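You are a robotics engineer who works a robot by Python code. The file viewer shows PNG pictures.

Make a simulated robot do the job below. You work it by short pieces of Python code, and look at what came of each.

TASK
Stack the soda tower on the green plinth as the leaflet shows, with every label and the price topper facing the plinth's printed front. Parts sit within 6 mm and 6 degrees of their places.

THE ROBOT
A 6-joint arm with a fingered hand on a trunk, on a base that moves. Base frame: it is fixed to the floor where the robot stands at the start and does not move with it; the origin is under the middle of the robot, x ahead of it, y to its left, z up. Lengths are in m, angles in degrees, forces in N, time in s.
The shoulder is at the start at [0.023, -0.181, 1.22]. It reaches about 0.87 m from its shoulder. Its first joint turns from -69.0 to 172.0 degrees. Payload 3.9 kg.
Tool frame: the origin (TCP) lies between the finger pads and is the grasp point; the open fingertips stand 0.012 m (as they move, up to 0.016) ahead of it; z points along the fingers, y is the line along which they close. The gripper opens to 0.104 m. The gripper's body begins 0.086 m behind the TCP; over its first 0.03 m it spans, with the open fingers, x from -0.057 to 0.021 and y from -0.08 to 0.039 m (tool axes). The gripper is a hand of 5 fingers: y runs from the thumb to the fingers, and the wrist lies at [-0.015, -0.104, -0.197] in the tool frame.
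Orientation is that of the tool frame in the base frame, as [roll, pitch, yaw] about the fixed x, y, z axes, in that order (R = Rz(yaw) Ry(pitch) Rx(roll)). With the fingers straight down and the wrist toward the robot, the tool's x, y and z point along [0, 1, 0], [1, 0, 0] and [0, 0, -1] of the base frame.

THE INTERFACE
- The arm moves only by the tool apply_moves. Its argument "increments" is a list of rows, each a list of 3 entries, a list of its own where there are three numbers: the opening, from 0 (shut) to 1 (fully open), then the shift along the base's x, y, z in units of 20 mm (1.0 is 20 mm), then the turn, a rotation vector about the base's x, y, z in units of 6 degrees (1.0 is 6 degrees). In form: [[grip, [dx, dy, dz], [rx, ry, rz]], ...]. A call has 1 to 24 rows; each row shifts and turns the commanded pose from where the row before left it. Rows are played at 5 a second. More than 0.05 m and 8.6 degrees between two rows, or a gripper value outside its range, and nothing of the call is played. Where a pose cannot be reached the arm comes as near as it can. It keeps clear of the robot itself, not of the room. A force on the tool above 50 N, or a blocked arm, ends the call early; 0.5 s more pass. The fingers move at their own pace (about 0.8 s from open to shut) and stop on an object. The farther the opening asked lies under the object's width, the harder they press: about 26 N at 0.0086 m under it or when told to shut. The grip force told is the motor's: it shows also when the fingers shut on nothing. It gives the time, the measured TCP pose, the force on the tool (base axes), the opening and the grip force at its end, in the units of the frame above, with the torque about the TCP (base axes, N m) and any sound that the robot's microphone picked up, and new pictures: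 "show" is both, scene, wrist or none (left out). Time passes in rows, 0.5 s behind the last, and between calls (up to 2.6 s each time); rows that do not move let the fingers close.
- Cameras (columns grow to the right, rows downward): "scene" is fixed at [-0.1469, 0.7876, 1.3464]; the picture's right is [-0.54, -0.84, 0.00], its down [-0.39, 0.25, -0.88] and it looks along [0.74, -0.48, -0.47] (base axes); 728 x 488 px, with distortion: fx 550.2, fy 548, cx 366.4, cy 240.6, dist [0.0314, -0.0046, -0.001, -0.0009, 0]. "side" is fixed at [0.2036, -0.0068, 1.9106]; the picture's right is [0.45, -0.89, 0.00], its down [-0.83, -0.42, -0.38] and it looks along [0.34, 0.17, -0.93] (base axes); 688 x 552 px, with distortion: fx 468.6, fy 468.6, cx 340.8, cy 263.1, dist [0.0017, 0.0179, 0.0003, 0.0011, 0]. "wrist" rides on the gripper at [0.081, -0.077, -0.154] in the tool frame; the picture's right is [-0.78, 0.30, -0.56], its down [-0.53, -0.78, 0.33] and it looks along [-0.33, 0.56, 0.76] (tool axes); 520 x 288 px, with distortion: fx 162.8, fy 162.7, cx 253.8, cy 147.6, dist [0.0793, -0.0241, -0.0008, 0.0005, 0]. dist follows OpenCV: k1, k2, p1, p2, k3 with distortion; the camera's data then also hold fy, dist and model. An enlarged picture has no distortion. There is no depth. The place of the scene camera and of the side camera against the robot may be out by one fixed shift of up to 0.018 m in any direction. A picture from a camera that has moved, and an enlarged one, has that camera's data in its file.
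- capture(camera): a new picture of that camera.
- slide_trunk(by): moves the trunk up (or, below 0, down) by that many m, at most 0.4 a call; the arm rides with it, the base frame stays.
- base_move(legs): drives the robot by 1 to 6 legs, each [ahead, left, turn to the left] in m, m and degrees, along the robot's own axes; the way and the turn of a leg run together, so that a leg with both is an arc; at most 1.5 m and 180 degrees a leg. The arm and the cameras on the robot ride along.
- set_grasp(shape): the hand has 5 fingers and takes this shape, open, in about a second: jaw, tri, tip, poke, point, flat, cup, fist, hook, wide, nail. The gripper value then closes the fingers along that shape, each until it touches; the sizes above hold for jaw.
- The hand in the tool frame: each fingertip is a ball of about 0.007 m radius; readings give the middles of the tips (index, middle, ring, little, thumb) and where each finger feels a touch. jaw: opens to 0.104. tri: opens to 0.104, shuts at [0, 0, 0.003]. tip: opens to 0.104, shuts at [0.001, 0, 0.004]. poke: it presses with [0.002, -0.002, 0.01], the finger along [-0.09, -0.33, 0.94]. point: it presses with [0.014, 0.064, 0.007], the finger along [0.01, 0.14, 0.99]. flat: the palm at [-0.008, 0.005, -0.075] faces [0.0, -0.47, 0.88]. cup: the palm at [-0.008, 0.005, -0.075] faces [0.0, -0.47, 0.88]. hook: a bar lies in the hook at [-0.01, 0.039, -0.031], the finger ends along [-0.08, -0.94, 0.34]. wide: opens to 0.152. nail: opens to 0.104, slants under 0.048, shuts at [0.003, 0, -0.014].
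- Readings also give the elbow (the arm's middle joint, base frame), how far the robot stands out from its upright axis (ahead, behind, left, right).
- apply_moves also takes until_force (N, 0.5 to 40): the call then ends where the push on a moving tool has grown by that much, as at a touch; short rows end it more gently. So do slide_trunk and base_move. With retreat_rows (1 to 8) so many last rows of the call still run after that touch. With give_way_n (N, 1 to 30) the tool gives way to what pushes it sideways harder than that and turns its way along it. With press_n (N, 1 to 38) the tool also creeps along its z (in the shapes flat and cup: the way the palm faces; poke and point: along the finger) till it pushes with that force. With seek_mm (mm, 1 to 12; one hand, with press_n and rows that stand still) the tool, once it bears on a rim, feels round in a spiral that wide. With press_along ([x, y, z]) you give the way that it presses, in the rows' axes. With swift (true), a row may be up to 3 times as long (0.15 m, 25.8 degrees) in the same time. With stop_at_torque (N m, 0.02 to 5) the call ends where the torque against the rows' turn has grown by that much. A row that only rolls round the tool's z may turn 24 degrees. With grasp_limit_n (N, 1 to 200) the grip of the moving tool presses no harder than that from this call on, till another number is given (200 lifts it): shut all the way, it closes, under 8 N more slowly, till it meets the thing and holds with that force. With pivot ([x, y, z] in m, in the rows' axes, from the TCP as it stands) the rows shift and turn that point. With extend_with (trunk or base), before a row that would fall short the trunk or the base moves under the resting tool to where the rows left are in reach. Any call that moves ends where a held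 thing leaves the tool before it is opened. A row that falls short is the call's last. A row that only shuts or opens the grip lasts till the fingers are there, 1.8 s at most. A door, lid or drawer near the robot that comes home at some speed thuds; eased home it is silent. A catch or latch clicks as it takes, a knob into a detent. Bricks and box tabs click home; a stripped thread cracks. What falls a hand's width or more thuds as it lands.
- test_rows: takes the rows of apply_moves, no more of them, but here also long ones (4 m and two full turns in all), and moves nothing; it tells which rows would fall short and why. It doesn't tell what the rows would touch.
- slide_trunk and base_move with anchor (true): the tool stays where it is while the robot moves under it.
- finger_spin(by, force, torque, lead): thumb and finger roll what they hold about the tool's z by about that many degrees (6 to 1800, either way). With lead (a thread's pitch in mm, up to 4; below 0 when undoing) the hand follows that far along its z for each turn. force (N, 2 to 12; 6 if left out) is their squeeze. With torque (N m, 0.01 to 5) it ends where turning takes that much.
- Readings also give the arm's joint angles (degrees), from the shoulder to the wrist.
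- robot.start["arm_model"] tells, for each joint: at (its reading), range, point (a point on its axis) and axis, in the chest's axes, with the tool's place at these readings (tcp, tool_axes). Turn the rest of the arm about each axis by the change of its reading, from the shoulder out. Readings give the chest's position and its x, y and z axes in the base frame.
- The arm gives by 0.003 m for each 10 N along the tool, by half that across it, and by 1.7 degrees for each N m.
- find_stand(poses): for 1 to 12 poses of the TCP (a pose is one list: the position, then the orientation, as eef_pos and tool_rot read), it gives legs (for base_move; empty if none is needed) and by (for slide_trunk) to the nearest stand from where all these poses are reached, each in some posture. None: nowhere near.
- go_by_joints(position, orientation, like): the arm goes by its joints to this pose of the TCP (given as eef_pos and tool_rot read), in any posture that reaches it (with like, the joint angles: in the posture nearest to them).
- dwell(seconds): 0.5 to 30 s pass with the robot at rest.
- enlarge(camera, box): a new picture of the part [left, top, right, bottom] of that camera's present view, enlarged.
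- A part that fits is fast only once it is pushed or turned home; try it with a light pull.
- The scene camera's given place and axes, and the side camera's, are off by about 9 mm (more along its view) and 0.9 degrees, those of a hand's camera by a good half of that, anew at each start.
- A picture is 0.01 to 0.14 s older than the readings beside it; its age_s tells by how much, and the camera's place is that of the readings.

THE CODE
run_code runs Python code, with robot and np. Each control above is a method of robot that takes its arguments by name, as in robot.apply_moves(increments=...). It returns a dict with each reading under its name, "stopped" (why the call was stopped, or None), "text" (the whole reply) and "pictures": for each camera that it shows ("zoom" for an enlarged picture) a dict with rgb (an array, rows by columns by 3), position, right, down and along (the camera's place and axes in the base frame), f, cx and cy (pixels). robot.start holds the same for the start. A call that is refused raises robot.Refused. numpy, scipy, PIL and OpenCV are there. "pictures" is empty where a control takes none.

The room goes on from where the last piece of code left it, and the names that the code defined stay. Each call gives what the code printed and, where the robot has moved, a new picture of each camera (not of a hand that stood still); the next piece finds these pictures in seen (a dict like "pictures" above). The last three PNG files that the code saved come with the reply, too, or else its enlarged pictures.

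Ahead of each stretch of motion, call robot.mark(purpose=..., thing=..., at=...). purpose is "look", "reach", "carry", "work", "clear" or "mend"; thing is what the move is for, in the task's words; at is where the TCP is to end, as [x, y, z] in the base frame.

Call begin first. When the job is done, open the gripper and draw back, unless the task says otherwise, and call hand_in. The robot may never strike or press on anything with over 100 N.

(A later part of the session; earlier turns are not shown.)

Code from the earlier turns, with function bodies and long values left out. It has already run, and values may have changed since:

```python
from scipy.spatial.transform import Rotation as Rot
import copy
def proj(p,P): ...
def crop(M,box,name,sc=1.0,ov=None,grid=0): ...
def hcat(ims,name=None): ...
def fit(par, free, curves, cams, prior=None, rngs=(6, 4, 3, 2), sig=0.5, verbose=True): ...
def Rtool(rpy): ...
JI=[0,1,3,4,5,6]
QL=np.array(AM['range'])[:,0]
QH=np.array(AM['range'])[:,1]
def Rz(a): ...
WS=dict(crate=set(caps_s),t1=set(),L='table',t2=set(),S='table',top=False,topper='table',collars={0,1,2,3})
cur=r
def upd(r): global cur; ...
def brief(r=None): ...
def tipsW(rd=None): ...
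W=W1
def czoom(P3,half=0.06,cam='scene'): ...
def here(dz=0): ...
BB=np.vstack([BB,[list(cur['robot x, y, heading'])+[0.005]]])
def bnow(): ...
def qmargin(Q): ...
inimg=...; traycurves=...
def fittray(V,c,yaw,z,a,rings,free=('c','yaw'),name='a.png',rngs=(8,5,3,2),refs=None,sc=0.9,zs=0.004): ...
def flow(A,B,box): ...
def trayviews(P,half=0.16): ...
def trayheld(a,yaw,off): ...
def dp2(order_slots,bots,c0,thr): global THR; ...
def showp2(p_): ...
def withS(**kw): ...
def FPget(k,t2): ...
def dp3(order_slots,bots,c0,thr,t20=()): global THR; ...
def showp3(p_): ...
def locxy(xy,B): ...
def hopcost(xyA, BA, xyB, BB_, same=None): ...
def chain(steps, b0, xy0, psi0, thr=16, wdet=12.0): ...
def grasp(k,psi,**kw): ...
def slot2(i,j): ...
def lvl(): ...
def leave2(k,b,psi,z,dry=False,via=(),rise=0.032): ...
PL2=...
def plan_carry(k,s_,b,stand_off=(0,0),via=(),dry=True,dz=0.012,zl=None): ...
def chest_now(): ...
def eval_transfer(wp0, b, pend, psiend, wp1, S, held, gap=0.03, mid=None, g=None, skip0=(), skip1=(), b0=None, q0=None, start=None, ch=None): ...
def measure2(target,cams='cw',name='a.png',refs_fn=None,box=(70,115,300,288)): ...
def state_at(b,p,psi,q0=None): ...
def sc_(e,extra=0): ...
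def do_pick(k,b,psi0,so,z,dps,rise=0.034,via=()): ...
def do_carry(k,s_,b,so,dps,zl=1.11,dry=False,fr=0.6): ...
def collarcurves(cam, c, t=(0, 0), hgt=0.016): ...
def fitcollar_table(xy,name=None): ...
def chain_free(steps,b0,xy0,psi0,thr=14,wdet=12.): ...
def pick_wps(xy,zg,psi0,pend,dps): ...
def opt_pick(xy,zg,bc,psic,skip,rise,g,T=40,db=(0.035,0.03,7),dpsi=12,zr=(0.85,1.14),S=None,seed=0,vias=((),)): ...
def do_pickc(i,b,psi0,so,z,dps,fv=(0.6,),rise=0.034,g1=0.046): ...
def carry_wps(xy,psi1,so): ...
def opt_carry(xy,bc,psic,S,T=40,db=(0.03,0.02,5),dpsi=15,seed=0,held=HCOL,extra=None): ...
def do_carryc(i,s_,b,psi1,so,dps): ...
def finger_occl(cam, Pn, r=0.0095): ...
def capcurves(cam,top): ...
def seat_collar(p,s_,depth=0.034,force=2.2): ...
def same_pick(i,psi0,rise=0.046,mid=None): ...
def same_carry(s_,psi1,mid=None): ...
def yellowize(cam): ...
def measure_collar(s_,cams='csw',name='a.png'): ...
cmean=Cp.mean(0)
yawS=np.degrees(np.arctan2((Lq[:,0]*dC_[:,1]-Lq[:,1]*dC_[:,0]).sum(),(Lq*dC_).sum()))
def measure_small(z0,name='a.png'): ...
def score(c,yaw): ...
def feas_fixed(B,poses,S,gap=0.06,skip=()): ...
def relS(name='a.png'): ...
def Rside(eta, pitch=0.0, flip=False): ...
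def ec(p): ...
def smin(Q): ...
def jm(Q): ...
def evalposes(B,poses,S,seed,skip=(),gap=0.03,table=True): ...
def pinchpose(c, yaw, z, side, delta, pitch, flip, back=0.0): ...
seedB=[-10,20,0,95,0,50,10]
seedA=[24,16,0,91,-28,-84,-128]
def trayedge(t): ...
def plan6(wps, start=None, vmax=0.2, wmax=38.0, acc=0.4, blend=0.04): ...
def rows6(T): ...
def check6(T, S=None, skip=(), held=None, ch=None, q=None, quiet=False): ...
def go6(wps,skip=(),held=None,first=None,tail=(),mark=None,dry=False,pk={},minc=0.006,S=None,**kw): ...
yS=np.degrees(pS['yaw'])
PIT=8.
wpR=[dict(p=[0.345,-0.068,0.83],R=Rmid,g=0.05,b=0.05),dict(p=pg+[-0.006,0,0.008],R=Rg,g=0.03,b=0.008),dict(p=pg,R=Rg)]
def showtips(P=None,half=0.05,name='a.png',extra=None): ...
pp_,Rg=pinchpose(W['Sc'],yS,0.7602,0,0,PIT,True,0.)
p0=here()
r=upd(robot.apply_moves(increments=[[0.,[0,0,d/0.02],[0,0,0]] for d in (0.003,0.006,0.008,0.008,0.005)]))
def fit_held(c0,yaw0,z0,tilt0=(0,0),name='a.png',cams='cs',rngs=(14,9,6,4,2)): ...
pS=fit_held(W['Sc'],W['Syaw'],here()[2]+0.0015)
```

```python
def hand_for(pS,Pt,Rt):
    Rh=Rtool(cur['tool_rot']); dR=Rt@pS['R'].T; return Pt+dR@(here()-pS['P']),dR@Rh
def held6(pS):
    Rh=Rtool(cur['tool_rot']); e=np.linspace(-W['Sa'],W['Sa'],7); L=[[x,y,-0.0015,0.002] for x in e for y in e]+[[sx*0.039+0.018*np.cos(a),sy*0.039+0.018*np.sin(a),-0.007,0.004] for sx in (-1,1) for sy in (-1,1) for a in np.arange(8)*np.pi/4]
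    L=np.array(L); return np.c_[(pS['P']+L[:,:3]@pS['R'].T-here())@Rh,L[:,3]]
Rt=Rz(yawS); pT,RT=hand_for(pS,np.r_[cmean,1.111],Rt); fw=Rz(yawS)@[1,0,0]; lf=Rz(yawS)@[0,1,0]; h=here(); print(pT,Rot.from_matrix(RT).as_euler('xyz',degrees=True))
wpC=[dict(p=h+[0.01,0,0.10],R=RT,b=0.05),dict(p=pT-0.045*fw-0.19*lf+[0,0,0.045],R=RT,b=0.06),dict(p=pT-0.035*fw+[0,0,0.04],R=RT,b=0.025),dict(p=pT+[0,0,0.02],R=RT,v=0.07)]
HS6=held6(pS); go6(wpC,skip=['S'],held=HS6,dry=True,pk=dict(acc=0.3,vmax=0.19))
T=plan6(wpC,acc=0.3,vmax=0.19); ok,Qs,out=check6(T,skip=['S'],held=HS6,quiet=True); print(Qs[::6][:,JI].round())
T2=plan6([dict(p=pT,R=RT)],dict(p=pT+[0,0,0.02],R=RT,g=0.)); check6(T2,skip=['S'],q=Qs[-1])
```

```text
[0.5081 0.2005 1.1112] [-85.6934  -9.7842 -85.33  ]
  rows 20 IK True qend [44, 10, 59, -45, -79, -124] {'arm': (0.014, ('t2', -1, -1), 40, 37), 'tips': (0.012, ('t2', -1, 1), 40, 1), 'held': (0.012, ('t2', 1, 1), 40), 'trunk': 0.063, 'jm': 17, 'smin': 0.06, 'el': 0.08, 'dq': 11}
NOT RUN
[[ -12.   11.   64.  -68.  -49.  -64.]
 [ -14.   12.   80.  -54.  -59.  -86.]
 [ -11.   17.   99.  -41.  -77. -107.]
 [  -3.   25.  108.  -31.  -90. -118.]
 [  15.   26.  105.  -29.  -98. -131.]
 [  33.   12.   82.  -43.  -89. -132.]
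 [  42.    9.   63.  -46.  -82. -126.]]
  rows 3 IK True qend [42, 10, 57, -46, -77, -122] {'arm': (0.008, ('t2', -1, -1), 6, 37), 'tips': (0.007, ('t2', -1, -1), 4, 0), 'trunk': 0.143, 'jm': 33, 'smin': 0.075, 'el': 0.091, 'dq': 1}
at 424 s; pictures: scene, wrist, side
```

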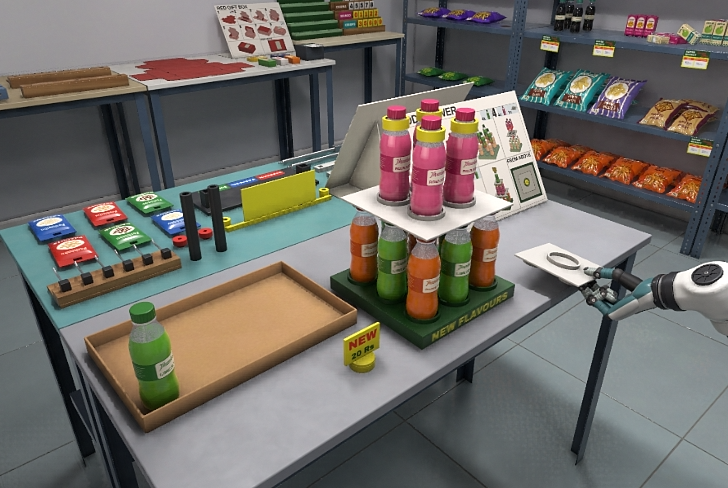

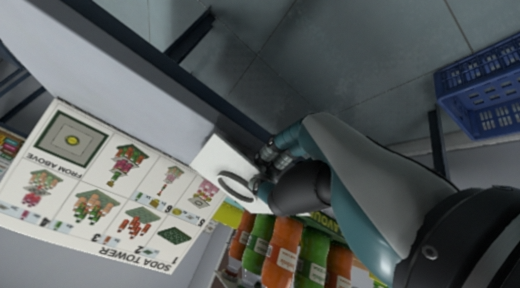

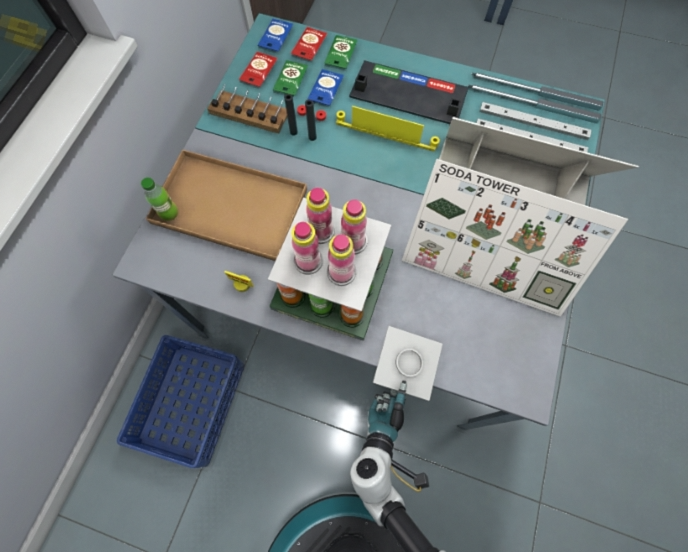

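```python
import inspect
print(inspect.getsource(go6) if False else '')
for w in wpC: print({k:(np.round(v,4).tolist() if k!='R' else '') for k,v in w.items()})
print(cur.keys() if isinstance(cur,dict) else cur)
print(WS)
print(np.round(pS,4), cmean, yawS, pT)
r=go6(wpC,skip=['S'],held=HS6,pk=dict(acc=0.3,vmax=0.19),mark=('carry','small tray'),dry=True)
```

```text
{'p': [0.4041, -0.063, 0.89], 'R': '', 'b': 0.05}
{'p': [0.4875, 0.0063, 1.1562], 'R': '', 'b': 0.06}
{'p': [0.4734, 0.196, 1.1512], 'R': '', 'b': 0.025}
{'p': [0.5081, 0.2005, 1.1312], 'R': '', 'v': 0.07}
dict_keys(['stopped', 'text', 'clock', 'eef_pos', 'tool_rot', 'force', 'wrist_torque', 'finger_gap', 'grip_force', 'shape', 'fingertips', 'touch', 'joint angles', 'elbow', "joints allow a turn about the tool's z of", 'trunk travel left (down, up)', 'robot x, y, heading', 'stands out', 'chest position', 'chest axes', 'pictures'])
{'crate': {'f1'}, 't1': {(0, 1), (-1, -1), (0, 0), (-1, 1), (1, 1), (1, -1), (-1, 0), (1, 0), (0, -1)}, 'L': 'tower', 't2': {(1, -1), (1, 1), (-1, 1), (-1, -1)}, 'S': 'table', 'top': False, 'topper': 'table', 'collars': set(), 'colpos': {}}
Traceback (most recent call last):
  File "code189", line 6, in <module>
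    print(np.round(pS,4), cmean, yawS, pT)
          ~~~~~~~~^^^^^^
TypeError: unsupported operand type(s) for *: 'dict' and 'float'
at 424 s; pictures: none, as the robot has not moved
```

```python
print(pS, cmean, yawS, pT)
r=go6(wpC,skip=['S'],held=HS6,pk=dict(acc=0.3,vmax=0.19),mark=('carry','small tray'),dry=True)
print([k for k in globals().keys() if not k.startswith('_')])
```

```text
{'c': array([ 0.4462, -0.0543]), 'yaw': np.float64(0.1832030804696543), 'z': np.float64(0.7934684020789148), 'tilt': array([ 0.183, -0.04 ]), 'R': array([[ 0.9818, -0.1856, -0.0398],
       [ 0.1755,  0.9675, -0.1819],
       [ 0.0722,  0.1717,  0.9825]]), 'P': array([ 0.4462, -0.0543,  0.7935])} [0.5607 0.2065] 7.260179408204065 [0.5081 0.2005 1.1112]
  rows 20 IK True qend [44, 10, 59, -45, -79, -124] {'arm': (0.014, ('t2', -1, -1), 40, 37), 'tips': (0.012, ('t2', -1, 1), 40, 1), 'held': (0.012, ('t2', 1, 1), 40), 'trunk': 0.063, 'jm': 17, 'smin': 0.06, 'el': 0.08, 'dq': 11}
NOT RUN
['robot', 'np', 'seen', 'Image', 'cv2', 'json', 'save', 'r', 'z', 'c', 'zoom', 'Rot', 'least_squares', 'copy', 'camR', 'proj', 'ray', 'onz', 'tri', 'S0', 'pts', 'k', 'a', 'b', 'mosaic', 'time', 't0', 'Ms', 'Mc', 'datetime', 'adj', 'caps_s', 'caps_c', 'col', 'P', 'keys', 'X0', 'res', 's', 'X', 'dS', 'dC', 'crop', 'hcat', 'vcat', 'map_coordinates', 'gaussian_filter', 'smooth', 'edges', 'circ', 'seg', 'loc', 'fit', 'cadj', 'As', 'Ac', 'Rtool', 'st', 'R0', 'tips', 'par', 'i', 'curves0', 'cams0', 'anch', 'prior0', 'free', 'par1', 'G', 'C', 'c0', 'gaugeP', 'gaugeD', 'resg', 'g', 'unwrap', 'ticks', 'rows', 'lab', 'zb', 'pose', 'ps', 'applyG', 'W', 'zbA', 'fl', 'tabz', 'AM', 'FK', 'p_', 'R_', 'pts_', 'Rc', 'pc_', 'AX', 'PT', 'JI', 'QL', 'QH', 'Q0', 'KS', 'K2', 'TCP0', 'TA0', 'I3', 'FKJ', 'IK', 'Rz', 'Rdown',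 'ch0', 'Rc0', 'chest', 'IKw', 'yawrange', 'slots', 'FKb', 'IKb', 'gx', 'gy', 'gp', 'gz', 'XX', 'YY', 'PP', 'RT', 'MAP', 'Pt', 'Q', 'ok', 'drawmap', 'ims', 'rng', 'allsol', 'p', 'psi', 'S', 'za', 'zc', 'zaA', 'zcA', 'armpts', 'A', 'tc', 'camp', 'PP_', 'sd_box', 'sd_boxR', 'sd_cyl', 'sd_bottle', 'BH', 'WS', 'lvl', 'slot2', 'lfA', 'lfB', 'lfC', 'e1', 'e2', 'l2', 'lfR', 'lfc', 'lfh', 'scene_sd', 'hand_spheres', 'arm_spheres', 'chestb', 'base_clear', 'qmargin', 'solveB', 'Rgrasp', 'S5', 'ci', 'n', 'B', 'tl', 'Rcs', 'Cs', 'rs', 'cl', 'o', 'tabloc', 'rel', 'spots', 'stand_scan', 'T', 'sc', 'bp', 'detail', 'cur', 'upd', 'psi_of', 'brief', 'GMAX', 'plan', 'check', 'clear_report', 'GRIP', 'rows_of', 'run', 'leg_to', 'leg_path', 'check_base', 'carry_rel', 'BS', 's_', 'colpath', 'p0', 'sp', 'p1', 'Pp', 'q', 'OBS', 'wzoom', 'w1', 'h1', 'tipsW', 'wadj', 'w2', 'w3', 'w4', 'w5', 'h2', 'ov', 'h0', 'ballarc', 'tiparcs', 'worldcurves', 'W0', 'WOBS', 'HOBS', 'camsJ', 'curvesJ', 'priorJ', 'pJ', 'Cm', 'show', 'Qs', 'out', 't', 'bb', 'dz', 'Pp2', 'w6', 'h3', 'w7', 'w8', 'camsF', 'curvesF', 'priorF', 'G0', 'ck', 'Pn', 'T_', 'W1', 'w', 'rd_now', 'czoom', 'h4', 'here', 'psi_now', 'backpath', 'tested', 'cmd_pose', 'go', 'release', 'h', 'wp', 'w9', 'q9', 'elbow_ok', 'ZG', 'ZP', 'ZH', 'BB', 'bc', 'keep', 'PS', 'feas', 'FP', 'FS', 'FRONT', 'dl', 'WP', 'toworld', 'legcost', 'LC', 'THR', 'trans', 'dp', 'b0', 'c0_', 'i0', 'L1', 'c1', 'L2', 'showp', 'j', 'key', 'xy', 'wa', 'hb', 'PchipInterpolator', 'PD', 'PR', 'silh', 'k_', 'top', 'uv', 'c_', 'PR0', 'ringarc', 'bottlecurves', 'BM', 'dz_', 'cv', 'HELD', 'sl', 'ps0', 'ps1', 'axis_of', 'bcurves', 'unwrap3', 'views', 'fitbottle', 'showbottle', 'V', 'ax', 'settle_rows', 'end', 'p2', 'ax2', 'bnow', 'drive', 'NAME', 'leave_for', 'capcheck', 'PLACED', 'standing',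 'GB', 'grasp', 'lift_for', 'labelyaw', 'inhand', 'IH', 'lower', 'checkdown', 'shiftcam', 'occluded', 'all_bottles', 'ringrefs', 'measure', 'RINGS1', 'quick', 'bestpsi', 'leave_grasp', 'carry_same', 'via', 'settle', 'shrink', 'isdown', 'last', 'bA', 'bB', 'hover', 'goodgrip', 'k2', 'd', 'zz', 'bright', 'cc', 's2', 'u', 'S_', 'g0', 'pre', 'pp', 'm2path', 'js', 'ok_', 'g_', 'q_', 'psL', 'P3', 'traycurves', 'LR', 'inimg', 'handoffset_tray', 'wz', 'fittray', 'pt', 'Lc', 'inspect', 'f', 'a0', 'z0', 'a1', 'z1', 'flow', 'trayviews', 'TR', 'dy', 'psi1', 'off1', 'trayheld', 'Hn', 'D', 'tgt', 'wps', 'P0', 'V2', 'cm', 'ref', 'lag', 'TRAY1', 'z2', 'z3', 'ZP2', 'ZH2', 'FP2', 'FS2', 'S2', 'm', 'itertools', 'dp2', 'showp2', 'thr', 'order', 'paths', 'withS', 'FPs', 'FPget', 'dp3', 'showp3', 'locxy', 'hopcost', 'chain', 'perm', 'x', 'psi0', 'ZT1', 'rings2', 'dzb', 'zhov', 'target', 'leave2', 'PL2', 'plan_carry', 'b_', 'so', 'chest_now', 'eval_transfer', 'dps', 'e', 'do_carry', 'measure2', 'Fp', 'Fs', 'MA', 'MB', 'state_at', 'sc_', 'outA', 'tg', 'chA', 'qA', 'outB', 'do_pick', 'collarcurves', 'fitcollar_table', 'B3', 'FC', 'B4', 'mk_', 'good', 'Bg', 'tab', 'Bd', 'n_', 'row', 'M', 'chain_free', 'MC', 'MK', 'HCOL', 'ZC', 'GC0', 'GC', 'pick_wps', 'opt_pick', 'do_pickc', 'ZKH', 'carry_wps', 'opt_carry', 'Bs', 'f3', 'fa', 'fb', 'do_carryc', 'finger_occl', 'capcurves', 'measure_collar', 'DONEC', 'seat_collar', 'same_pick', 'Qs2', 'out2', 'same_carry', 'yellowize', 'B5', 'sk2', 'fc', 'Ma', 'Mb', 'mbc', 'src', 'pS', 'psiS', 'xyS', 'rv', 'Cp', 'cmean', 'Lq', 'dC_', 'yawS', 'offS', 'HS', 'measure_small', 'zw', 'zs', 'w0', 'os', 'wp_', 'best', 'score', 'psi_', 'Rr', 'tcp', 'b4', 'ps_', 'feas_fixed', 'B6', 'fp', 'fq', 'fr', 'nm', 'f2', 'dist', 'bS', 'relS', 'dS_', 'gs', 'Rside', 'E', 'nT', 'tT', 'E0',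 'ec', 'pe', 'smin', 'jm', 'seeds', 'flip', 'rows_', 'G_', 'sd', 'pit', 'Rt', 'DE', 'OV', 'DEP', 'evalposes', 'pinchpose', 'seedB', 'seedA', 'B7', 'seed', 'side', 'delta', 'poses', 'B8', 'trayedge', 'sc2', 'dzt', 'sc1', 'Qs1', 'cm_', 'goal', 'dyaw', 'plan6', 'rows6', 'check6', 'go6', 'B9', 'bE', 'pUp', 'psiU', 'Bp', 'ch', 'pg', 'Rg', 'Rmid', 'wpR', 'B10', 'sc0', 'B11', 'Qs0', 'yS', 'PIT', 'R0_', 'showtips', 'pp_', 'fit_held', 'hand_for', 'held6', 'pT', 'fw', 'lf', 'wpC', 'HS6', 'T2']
at 424 s; pictures: scene, wrist, side
```

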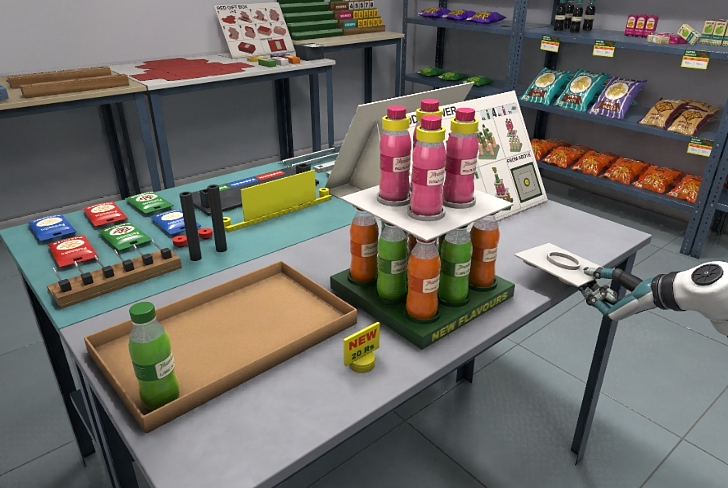

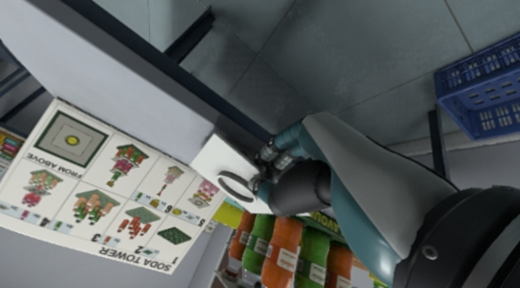

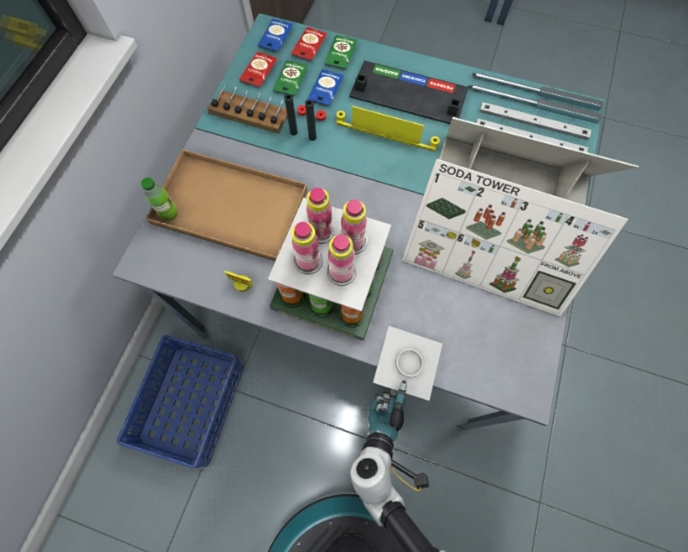

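```python
r=go6(wpC,skip=['S'],held=HS6,pk=dict(acc=0.3,vmax=0.19),mark=('carry','small tray'))
print(cur['text'])
```

```text
rows 20 IK True qend [44, 10, 59, -45, -79, -124] {'arm': (0.014, ('t2', -1, -1), 40, 37), 'tips': (0.012, ('t2', -1, 1), 40, 1), 'held': (0.012, ('t2', 1, 1), 40), 'trunk': 0.063, 'jm': 17, 'smin': 0.06, 'el': 0.08, 'dq': 11}
t 428.5 tcp [0.5079, 0.1996, 1.1308] rot [-85.7, -10.1, -85.4] psi -62.2 F [0.0, 0.3, -1.8] gap 0.007 gf 26.3 q [42.9, 10.0, 0.0, 60.4, -45.9, -80.0, -124.9] base [-0.1629, -0.2041, 72.3] ch [-0.1638, -0.2318, 1.3459]  
    ['touch: [[0.0065, 0.0032, 0.0013], [-0.009, 0.0013, 0.0037], -, -, [-0.002, -0.0015, -0.0002]]', "joints allow a turn about the tool's z of: [90.0, -50.0]"]
   err [-0.0002 -0.0009 -0.0004] [-0.3 -0.  -0.1]
clock: 428.5
eef_pos: [0.5079, 0.1996, 1.1308]
tool_rot: [-85.7, -10.1, -85.4]
force: [0.0, 0.3, -1.8]
wrist_torque: [-0.04, 0.06, -0.01]
finger_gap: 0.007
grip_force: 26.3
shape: tri
fingertips: [[0.0058, 0.0074, 0.0019], [-0.0087, 0.0059, 0.002], [-0.025, -0.0042, -0.0642], [-0.0375, -0.0052, -0.0712], [-0.0004, -0.0074, 0.0011]]
touch: [[0.0065, 0.0032, 0.0013], [-0.009, 0.0013, 0.0037], -, -, [-0.002, -0.0015, -0.0002]]
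joint angles: [42.9, 10.0, 0.0, 60.4, -45.9, -80.0, -124.9]
elbow: [0.1467, -0.0346, 1.1266]
joints allow a turn about the tool's z of: [90.0, -50.0]
trunk travel left (down, up): [-0.449, 0.008]
robot x, y, heading: [-0.1629, -0.2041, 72.3]
stands out: [0.624, 0.325, 0.284, 0.525]
chest position: [-0.1638, -0.2318, 1.3459]
chest axes: [[0.3097, 0.9508, -0.0022], [-0.9508, 0.3097, 0.0028], [0.0033, 0.0012, 1.0]]
at 429 s; pictures: scene, wrist, side
```

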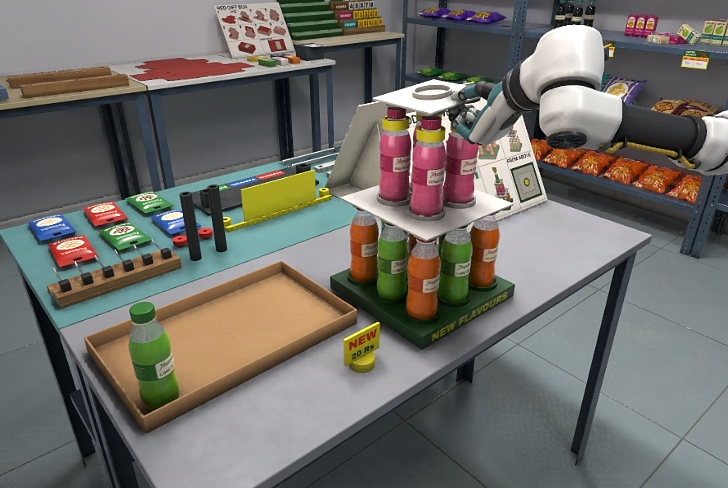

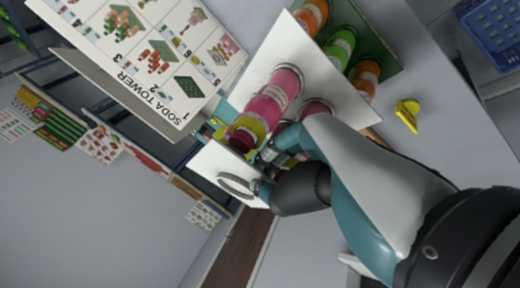

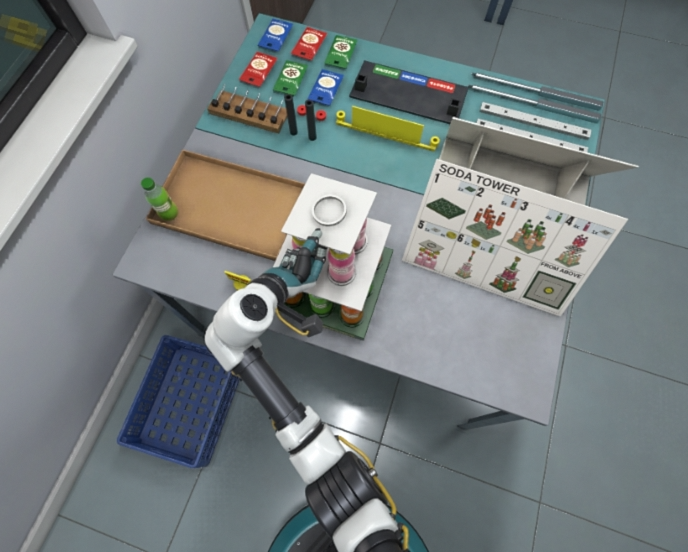

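```python
import inspect
pS2=fit_held(cmean,np.radians(yawS),1.131)
print(pS2)
```

```text
tray [0.5614 0.2045 1.1317] yaw 5.12 tilt [-5.5   2.01] in tool [-0.4  3.1 53.7]
{'c': array([0.5614, 0.2045]), 'yaw': np.float64(0.0894352680984172), 'z': np.float64(1.1316647070833876), 'tilt': array([-0.0959,  0.0351]), 'R': array([[ 0.9952, -0.0909,  0.035 ],
       [ 0.0872,  0.9916,  0.0958],
       [-0.0435, -0.0923,  0.9948]]), 'P': array([0.5614, 0.2045, 1.1317])}
at 429 s; pictures: a.png
```

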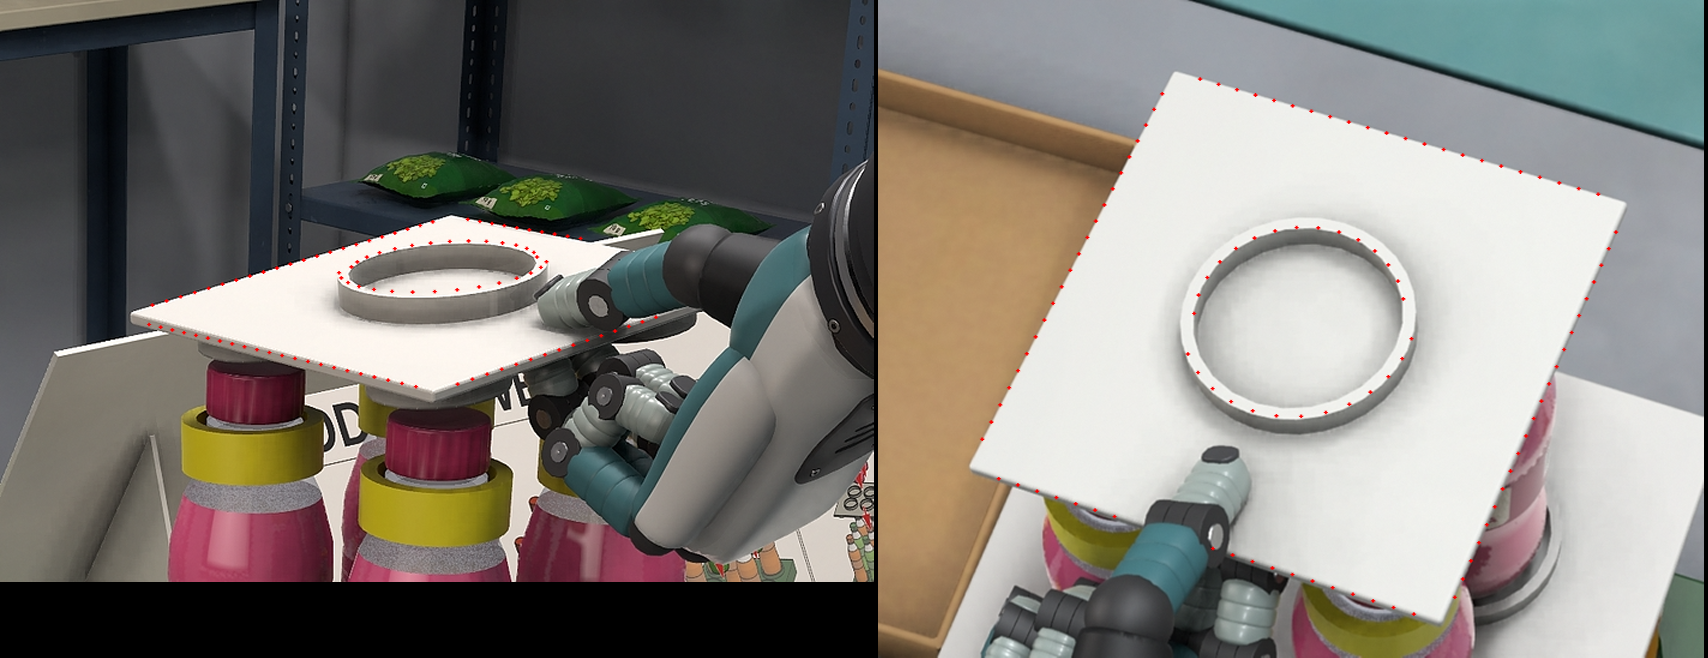

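```python
pS2=fit_held(pS2['c'],pS2['yaw'],pS2['z'],pS2['tilt'],rngs=(6,4,2,2))
ph,Rh=hand_for(pS2,np.r_[cmean,1.125],Rz(yawS))
print(ph, Rot.from_matrix(Rh).as_euler('xyz',degrees=True))
ps_,Rs_=hand_for(pS2,np.r_[cmean,1.111],Rz(yawS))
go6([dict(p=ph,R=Rh,v=0.04),dict(p=ps_,R=Rs_,v=0.03)],skip=['S'],dry=True)
print(PL2)
```

```text
tray [0.5615 0.2044 1.1317] yaw 5.15 tilt [-5.38  1.98] in tool [-0.3  3.1 53.7]
[0.5074 0.1999 1.1219] [-83.2895  -4.8918 -83.6024]
  rows 7 IK True qend [38, 11, 62, -45, -73, -119] {'arm': (0.008, ('t2', -1, -1), 13, 37), 'tips': (0.008, ('t2', -1, -1), 10, 0), 'trunk': 0.131, 'jm': 33, 'smin': 0.078, 'el': 0.092, 'dq': 1}
NOT RUN
{(1, -1): array([0.6041, 0.1736, 1.1078]), (-1, -1): array([0.5263, 0.1623, 1.1076]), (1, 1): array([0.5955, 0.2502, 1.1076]), (-1, 1): array([0.5168, 0.2399, 1.1077])}
at 429 s; pictures: scene, wrist, side, a.png
```

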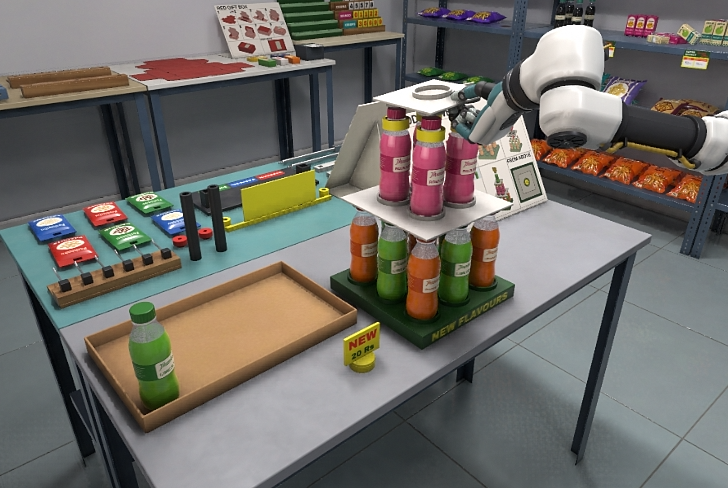

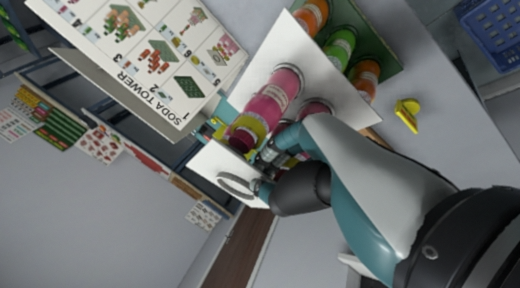

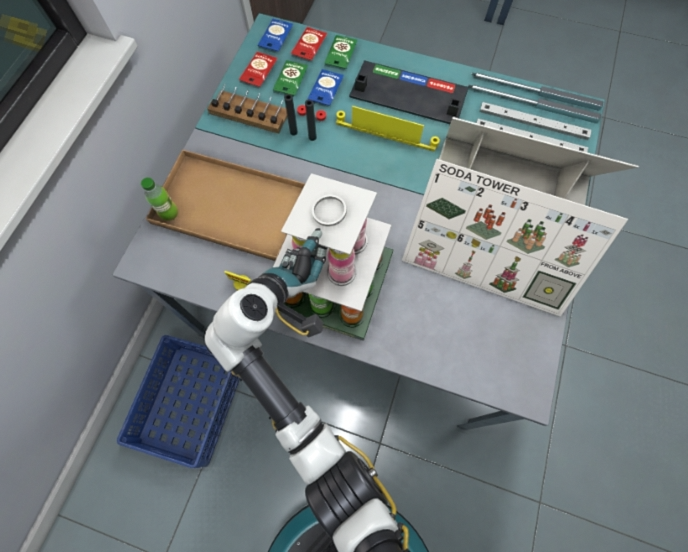

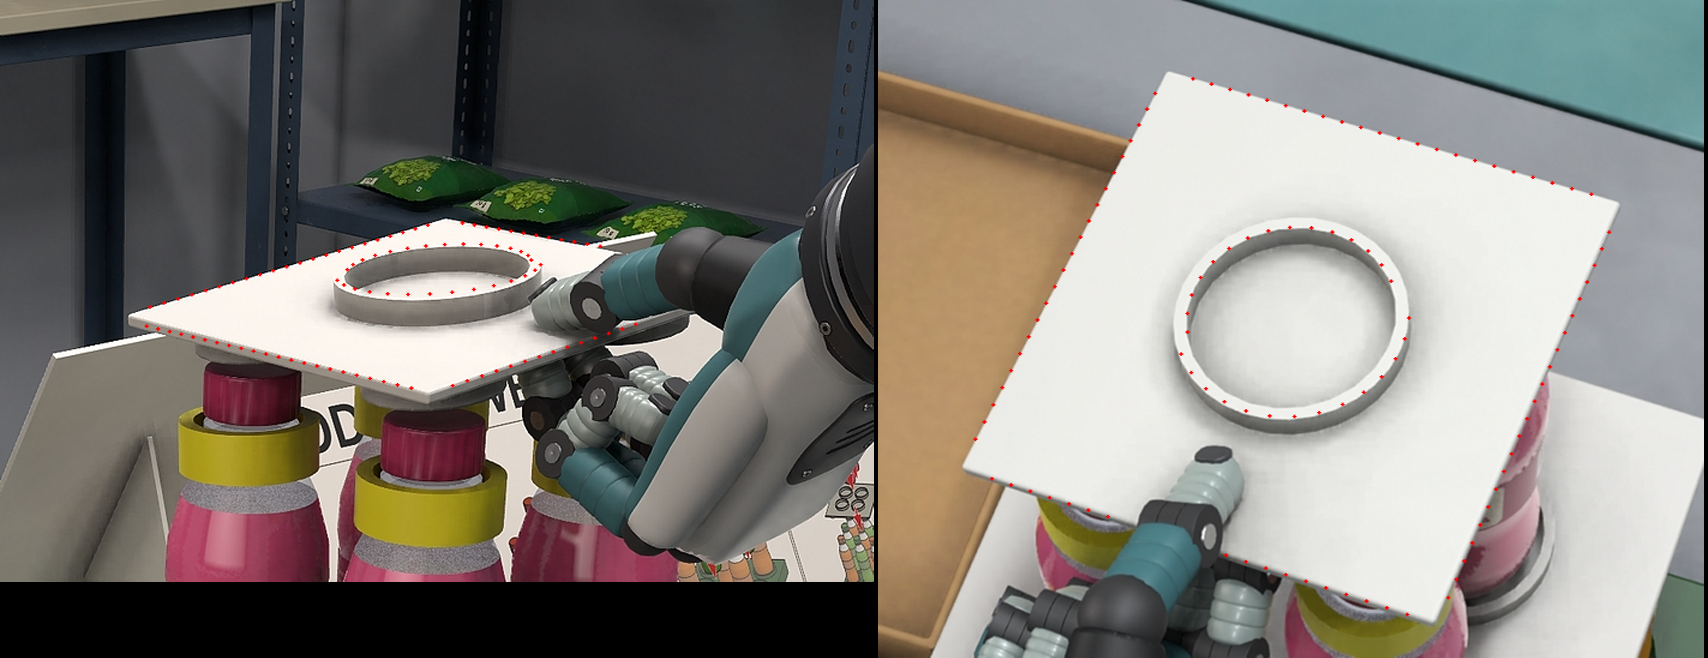

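```python
ph,Rh=hand_for(pS2,np.r_[cmean,1.124],Rz(yawS))
go6([dict(p=ph,R=Rh,v=0.04)],skip=['S'],mark=('carry','small tray'))
pS3=fit_held(cmean,np.radians(yawS),1.124,rngs=(9,6,4,2,2))
```

```text
rows 5 IK True qend [39, 11, 64, -45, -75, -121] {'arm': (0.011, ('t2', -1, -1), 10, 37), 'tips': (0.008, ('t2', -1, -1), 10, 0), 'trunk': 0.133, 'jm': 33, 'smin': 0.079, 'el': 0.092, 'dq': 1}
t 430.0 tcp [0.5082, 0.2006, 1.1213] rot [-83.3, -4.9, -83.8] psi -29.8 F [0.0, 0.3, -0.5] gap 0.0071 gf 25.7 q [38.9, 10.6, 0.0, 64.3, -45.0, -75.2, -121.1] base [-0.1629, -0.2041, 72.3] ch [-0.1639, -0.2319, 1.3459]  
    ['touch: [[0.0076, 0.0028, 0.0024], [-0.009, 0.0006, 0.0034], -, -, [-0.0013, -0.0015, -0.0006]]', "joints allow a turn about the tool's z of: [80.0, -60.0]"]
   err [0.0008 0.0007 0.0004] [-0.   0.  -0.2]
tray [0.5602 0.2055 1.1237] yaw 6.95 tilt [0.13 0.1 ] in tool [ 1.   3.8 52.1]
at 430 s; pictures: scene, wrist, side, a.png
```

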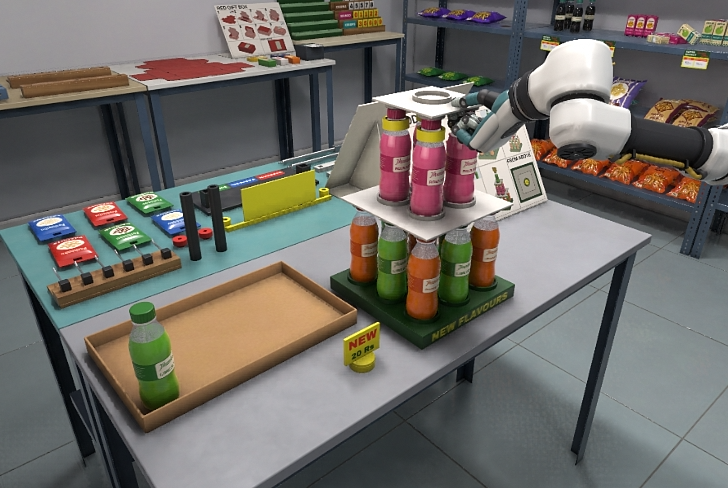

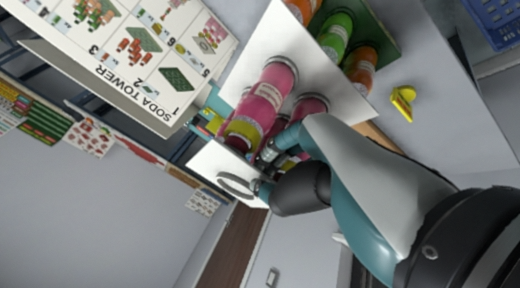

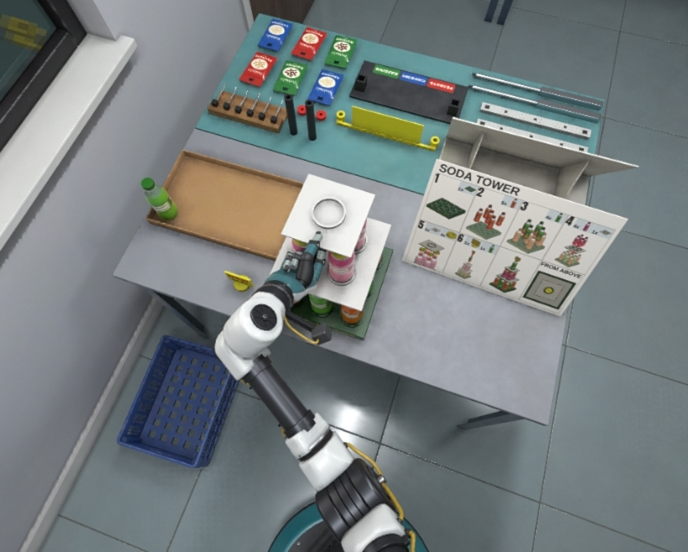

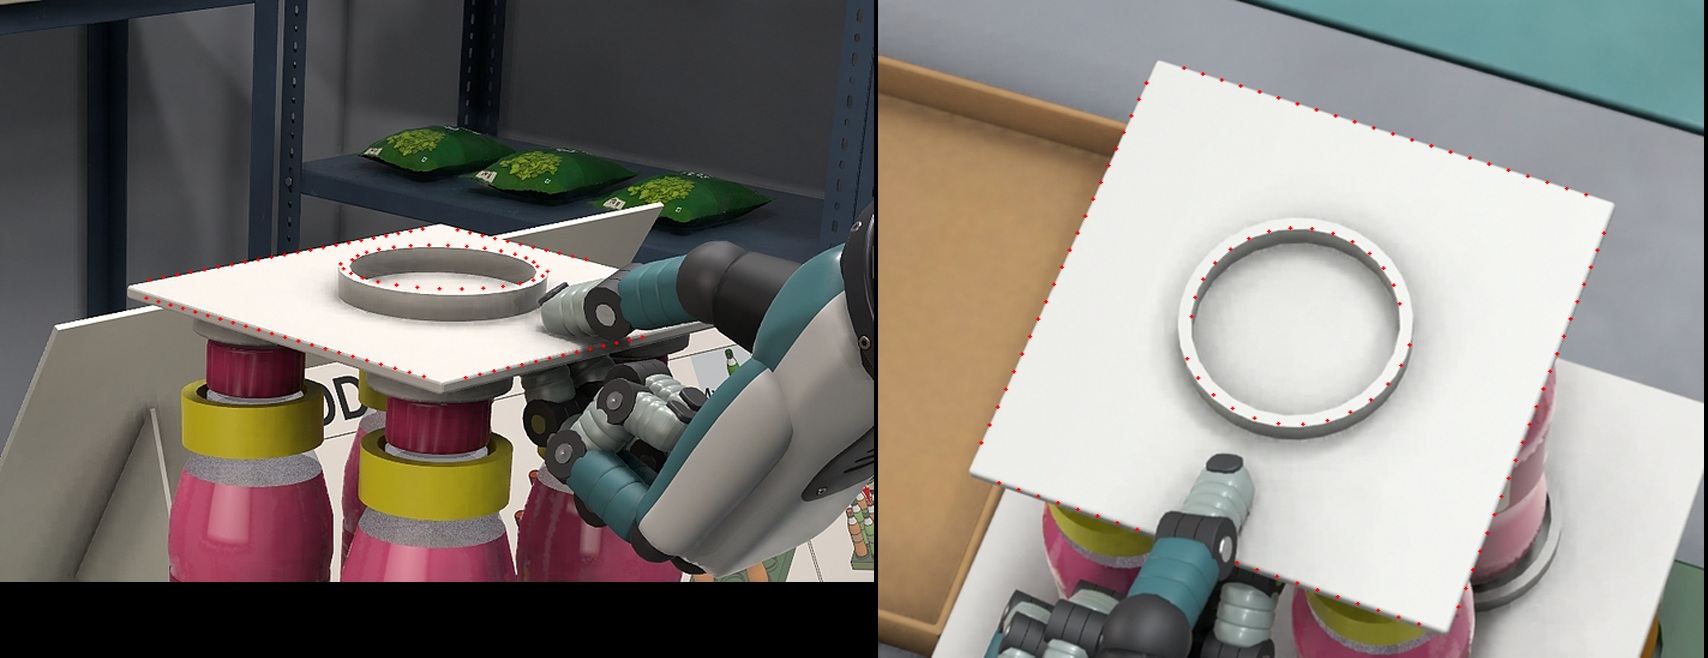

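```python
d_=np.r_[cmean-pS3['c'],0]*0.8
robot.mark(purpose='carry',thing='small tray',at=(here()+d_+[0,0,-0.013]).tolist())
rows=[[0,((d_+[0,0,-0.002])/0.02).tolist(),[0,0,0.04]]]+[[0,[0,0,-0.002/0.02],[0,0,0]]]*5+[[0,[0,0,-0.001/0.02],[0,0,0]]]
r=upd(robot.apply_moves(increments=rows,until_force=3.0)); brief(); print(r['stopped'])
pS4=fit_held(cmean,np.radians(yawS),pS3['z']+here()[2]-1.1213,rngs=(9,6,4,2,2))
```

```text
t 432.2 tcp [0.5081, 0.2011, 1.1096] rot [-83.3, -4.9, -83.8] psi -29.8 F [0.5, -0.4, 1.5] gap 0.007 gf 26.1 q [38.6, 10.4, 0.0, 62.7, -45.5, -74.0, -119.6] base [-0.1629, -0.2041, 72.3] ch [-0.1643, -0.2323, 1.3459] STOP: stopped in row 7: the force on the tool changed by as much as was asked; the commanded pose now lies on the row's line, as far along as the tool got
    ['touch: [[0.0069, 0.0017, 0.0026], [-0.0085, 0.0015, 0.0023], -, -, [-0.0006, -0.0029, 0.0009]]', "joints allow a turn about the tool's z of: [80.0, -60.0]", "stopped in row 7: the force on the tool changed by as much as was asked; the commanded pose now lies on the row's line, as far along as the tool got"]
stopped in row 7: the force on the tool changed by as much as was asked; the commanded pose now lies on the row's line, as far along as the tool got
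tray [0.5603 0.2069 1.1117] yaw 6.69 tilt [ 0.02 -0.57] in tool [ 0.1  4.1 52.4]
at 432 s; pictures: scene, wrist, side, a.png
```

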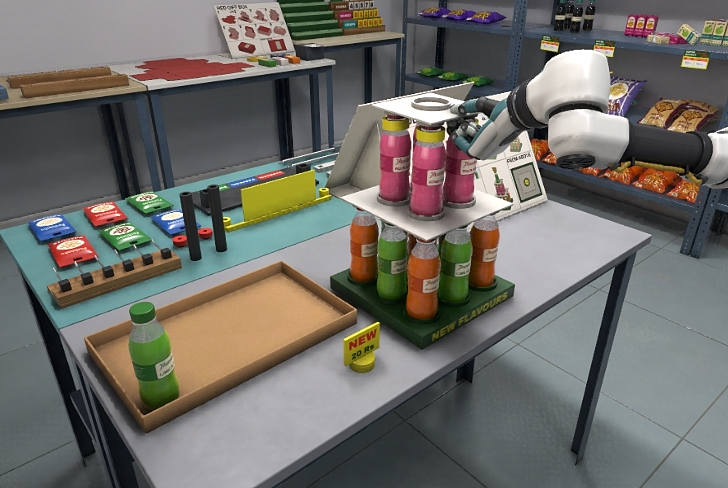

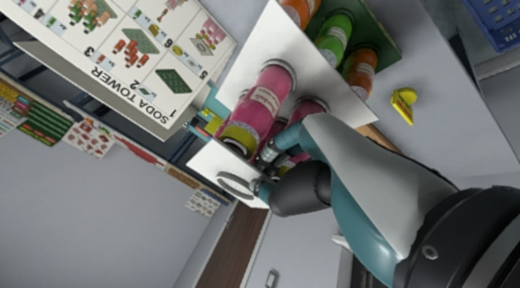

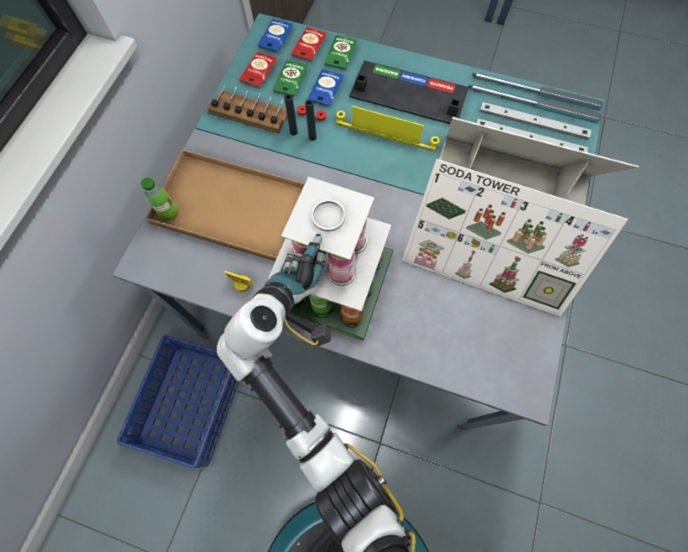

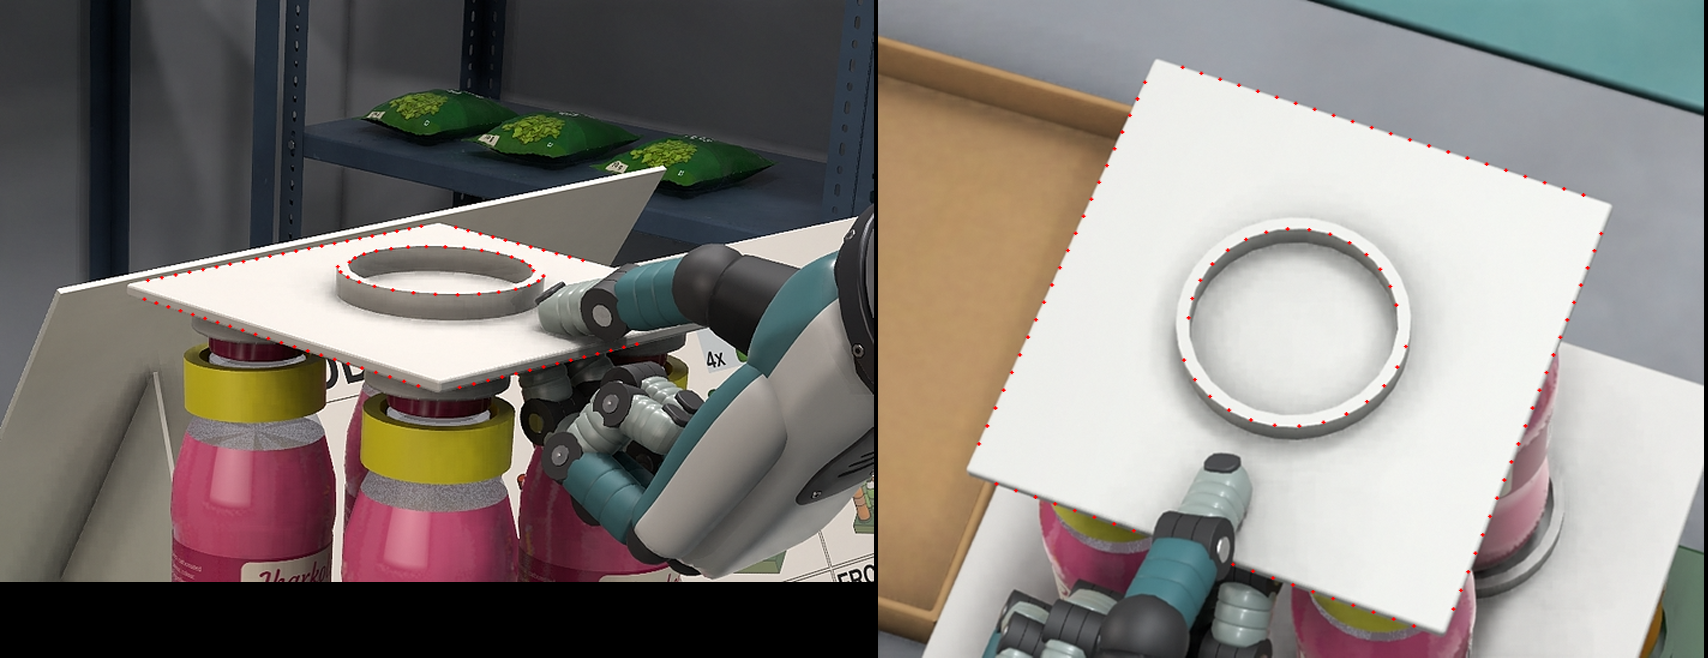

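```python
print(seedA,seedB,QL,QH,BB.shape,BB.min(0),BB.max(0))
for w in wpR: print(np.round(w['p'],3),Rot.from_matrix(w['R']).as_euler('xyz',degrees=True).round())
print({k:(np.round(v,4) if not isinstance(v,dict) else {a:np.round(b,4) for a,b in v.items()}) for k,v in W.items()})
```

```text
[24, 16, 0, 91, -28, -84, -128] [-10, 20, 0, 95, 0, 50, 10] [ -66.  -23.    0.    2. -164. -115. -172.] [170. 147.   0. 144. 164. 115. 172.] (420, 4) [-0.14   -0.0658 20.      0.005 ] [ 0.1819  0.14   95.      0.005 ]
[ 0.345 -0.068  0.83 ] [-117.   31. -132.]
[ 0.345 -0.069  0.768] [-82.   0. -83.]
[ 0.351 -0.069  0.76 ] [-82.   0. -83.]
{'dS': array([ 0.0005, -0.0025, -0.0056,  0.0059,  0.0062,  0.0022]), 'dC': array([ 0.0074, -0.0095, -0.0142, -0.0059, -0.0044,  0.0073]), 'zt': np.float64(0.755), 'pc': array([0.5594, 0.2065]), 'pyaw': np.float64(0.1408), 'pa': np.float64(0.1239), 'pz': np.float64(0.7795), 'ps': np.float64(0.078), 'pro': np.float64(0.0321), 'pri': np.float64(0.0283), 'prh': np.float64(0.0081), 'Lc': array([ 0.5887, -0.2471]), 'Lyaw': np.float64(0.152), 'La': np.float64(0.1077), 'tz': np.float64(0.7613), 'Ls': np.float64(0.039), 'tro': np.float64(0.0317), 'tri': np.float64(0.0286), 'trh': np.float64(0.0081), 'Sc': array([ 0.4471, -0.0566]), 'Syaw': np.float64(0.1302), 'Sa': np.float64(0.0686), 'cz': np.float64(0.7656), 'cro': np.float64(0.0225), 'cri': np.float64(0.0176), 'capz': np.float64(0.9153), 'capr': np.float64(0.015), 'co0': array([0.7926, 0.3053]), 'co1': array([0.8043, 0.216 ]), 'co2': array([0.7285, 0.2632]), 'co3': array([0.743 , 0.1723]), 'kf1': array([0.5293, 0.7018]), 'kf2': array([0.5455, 0.6293]), 'kf3': array([0.5533, 0.5556]), 'kf4': array([0.5652, 0.4824]), 'kf5': array([0.5774, 0.4094]), 'km1': array([0.6023, 0.7138]), 'km2': array([0.6148, 0.6422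]), 'km3': array([0.6264, 0.5676]), 'km4': array([0.6383, 0.4944]), 'km5': array([0.6502, 0.4214]), 'kb1': array([0.6754, 0.7258]), 'kb2': array([0.6874, 0.6526]), 'kb3': array([0.6994, 0.5795]), 'kb5': array([0.7234, 0.4332]), 'dW': array([-0.0032,  0.003 ,  0.0021,  0.0039, -0.0038,  0.0067]), 'rf': np.float64(0.0068), 'rt': np.float64(0.0071)}
at 432 s; pictures: none, as the robot has not moved
```

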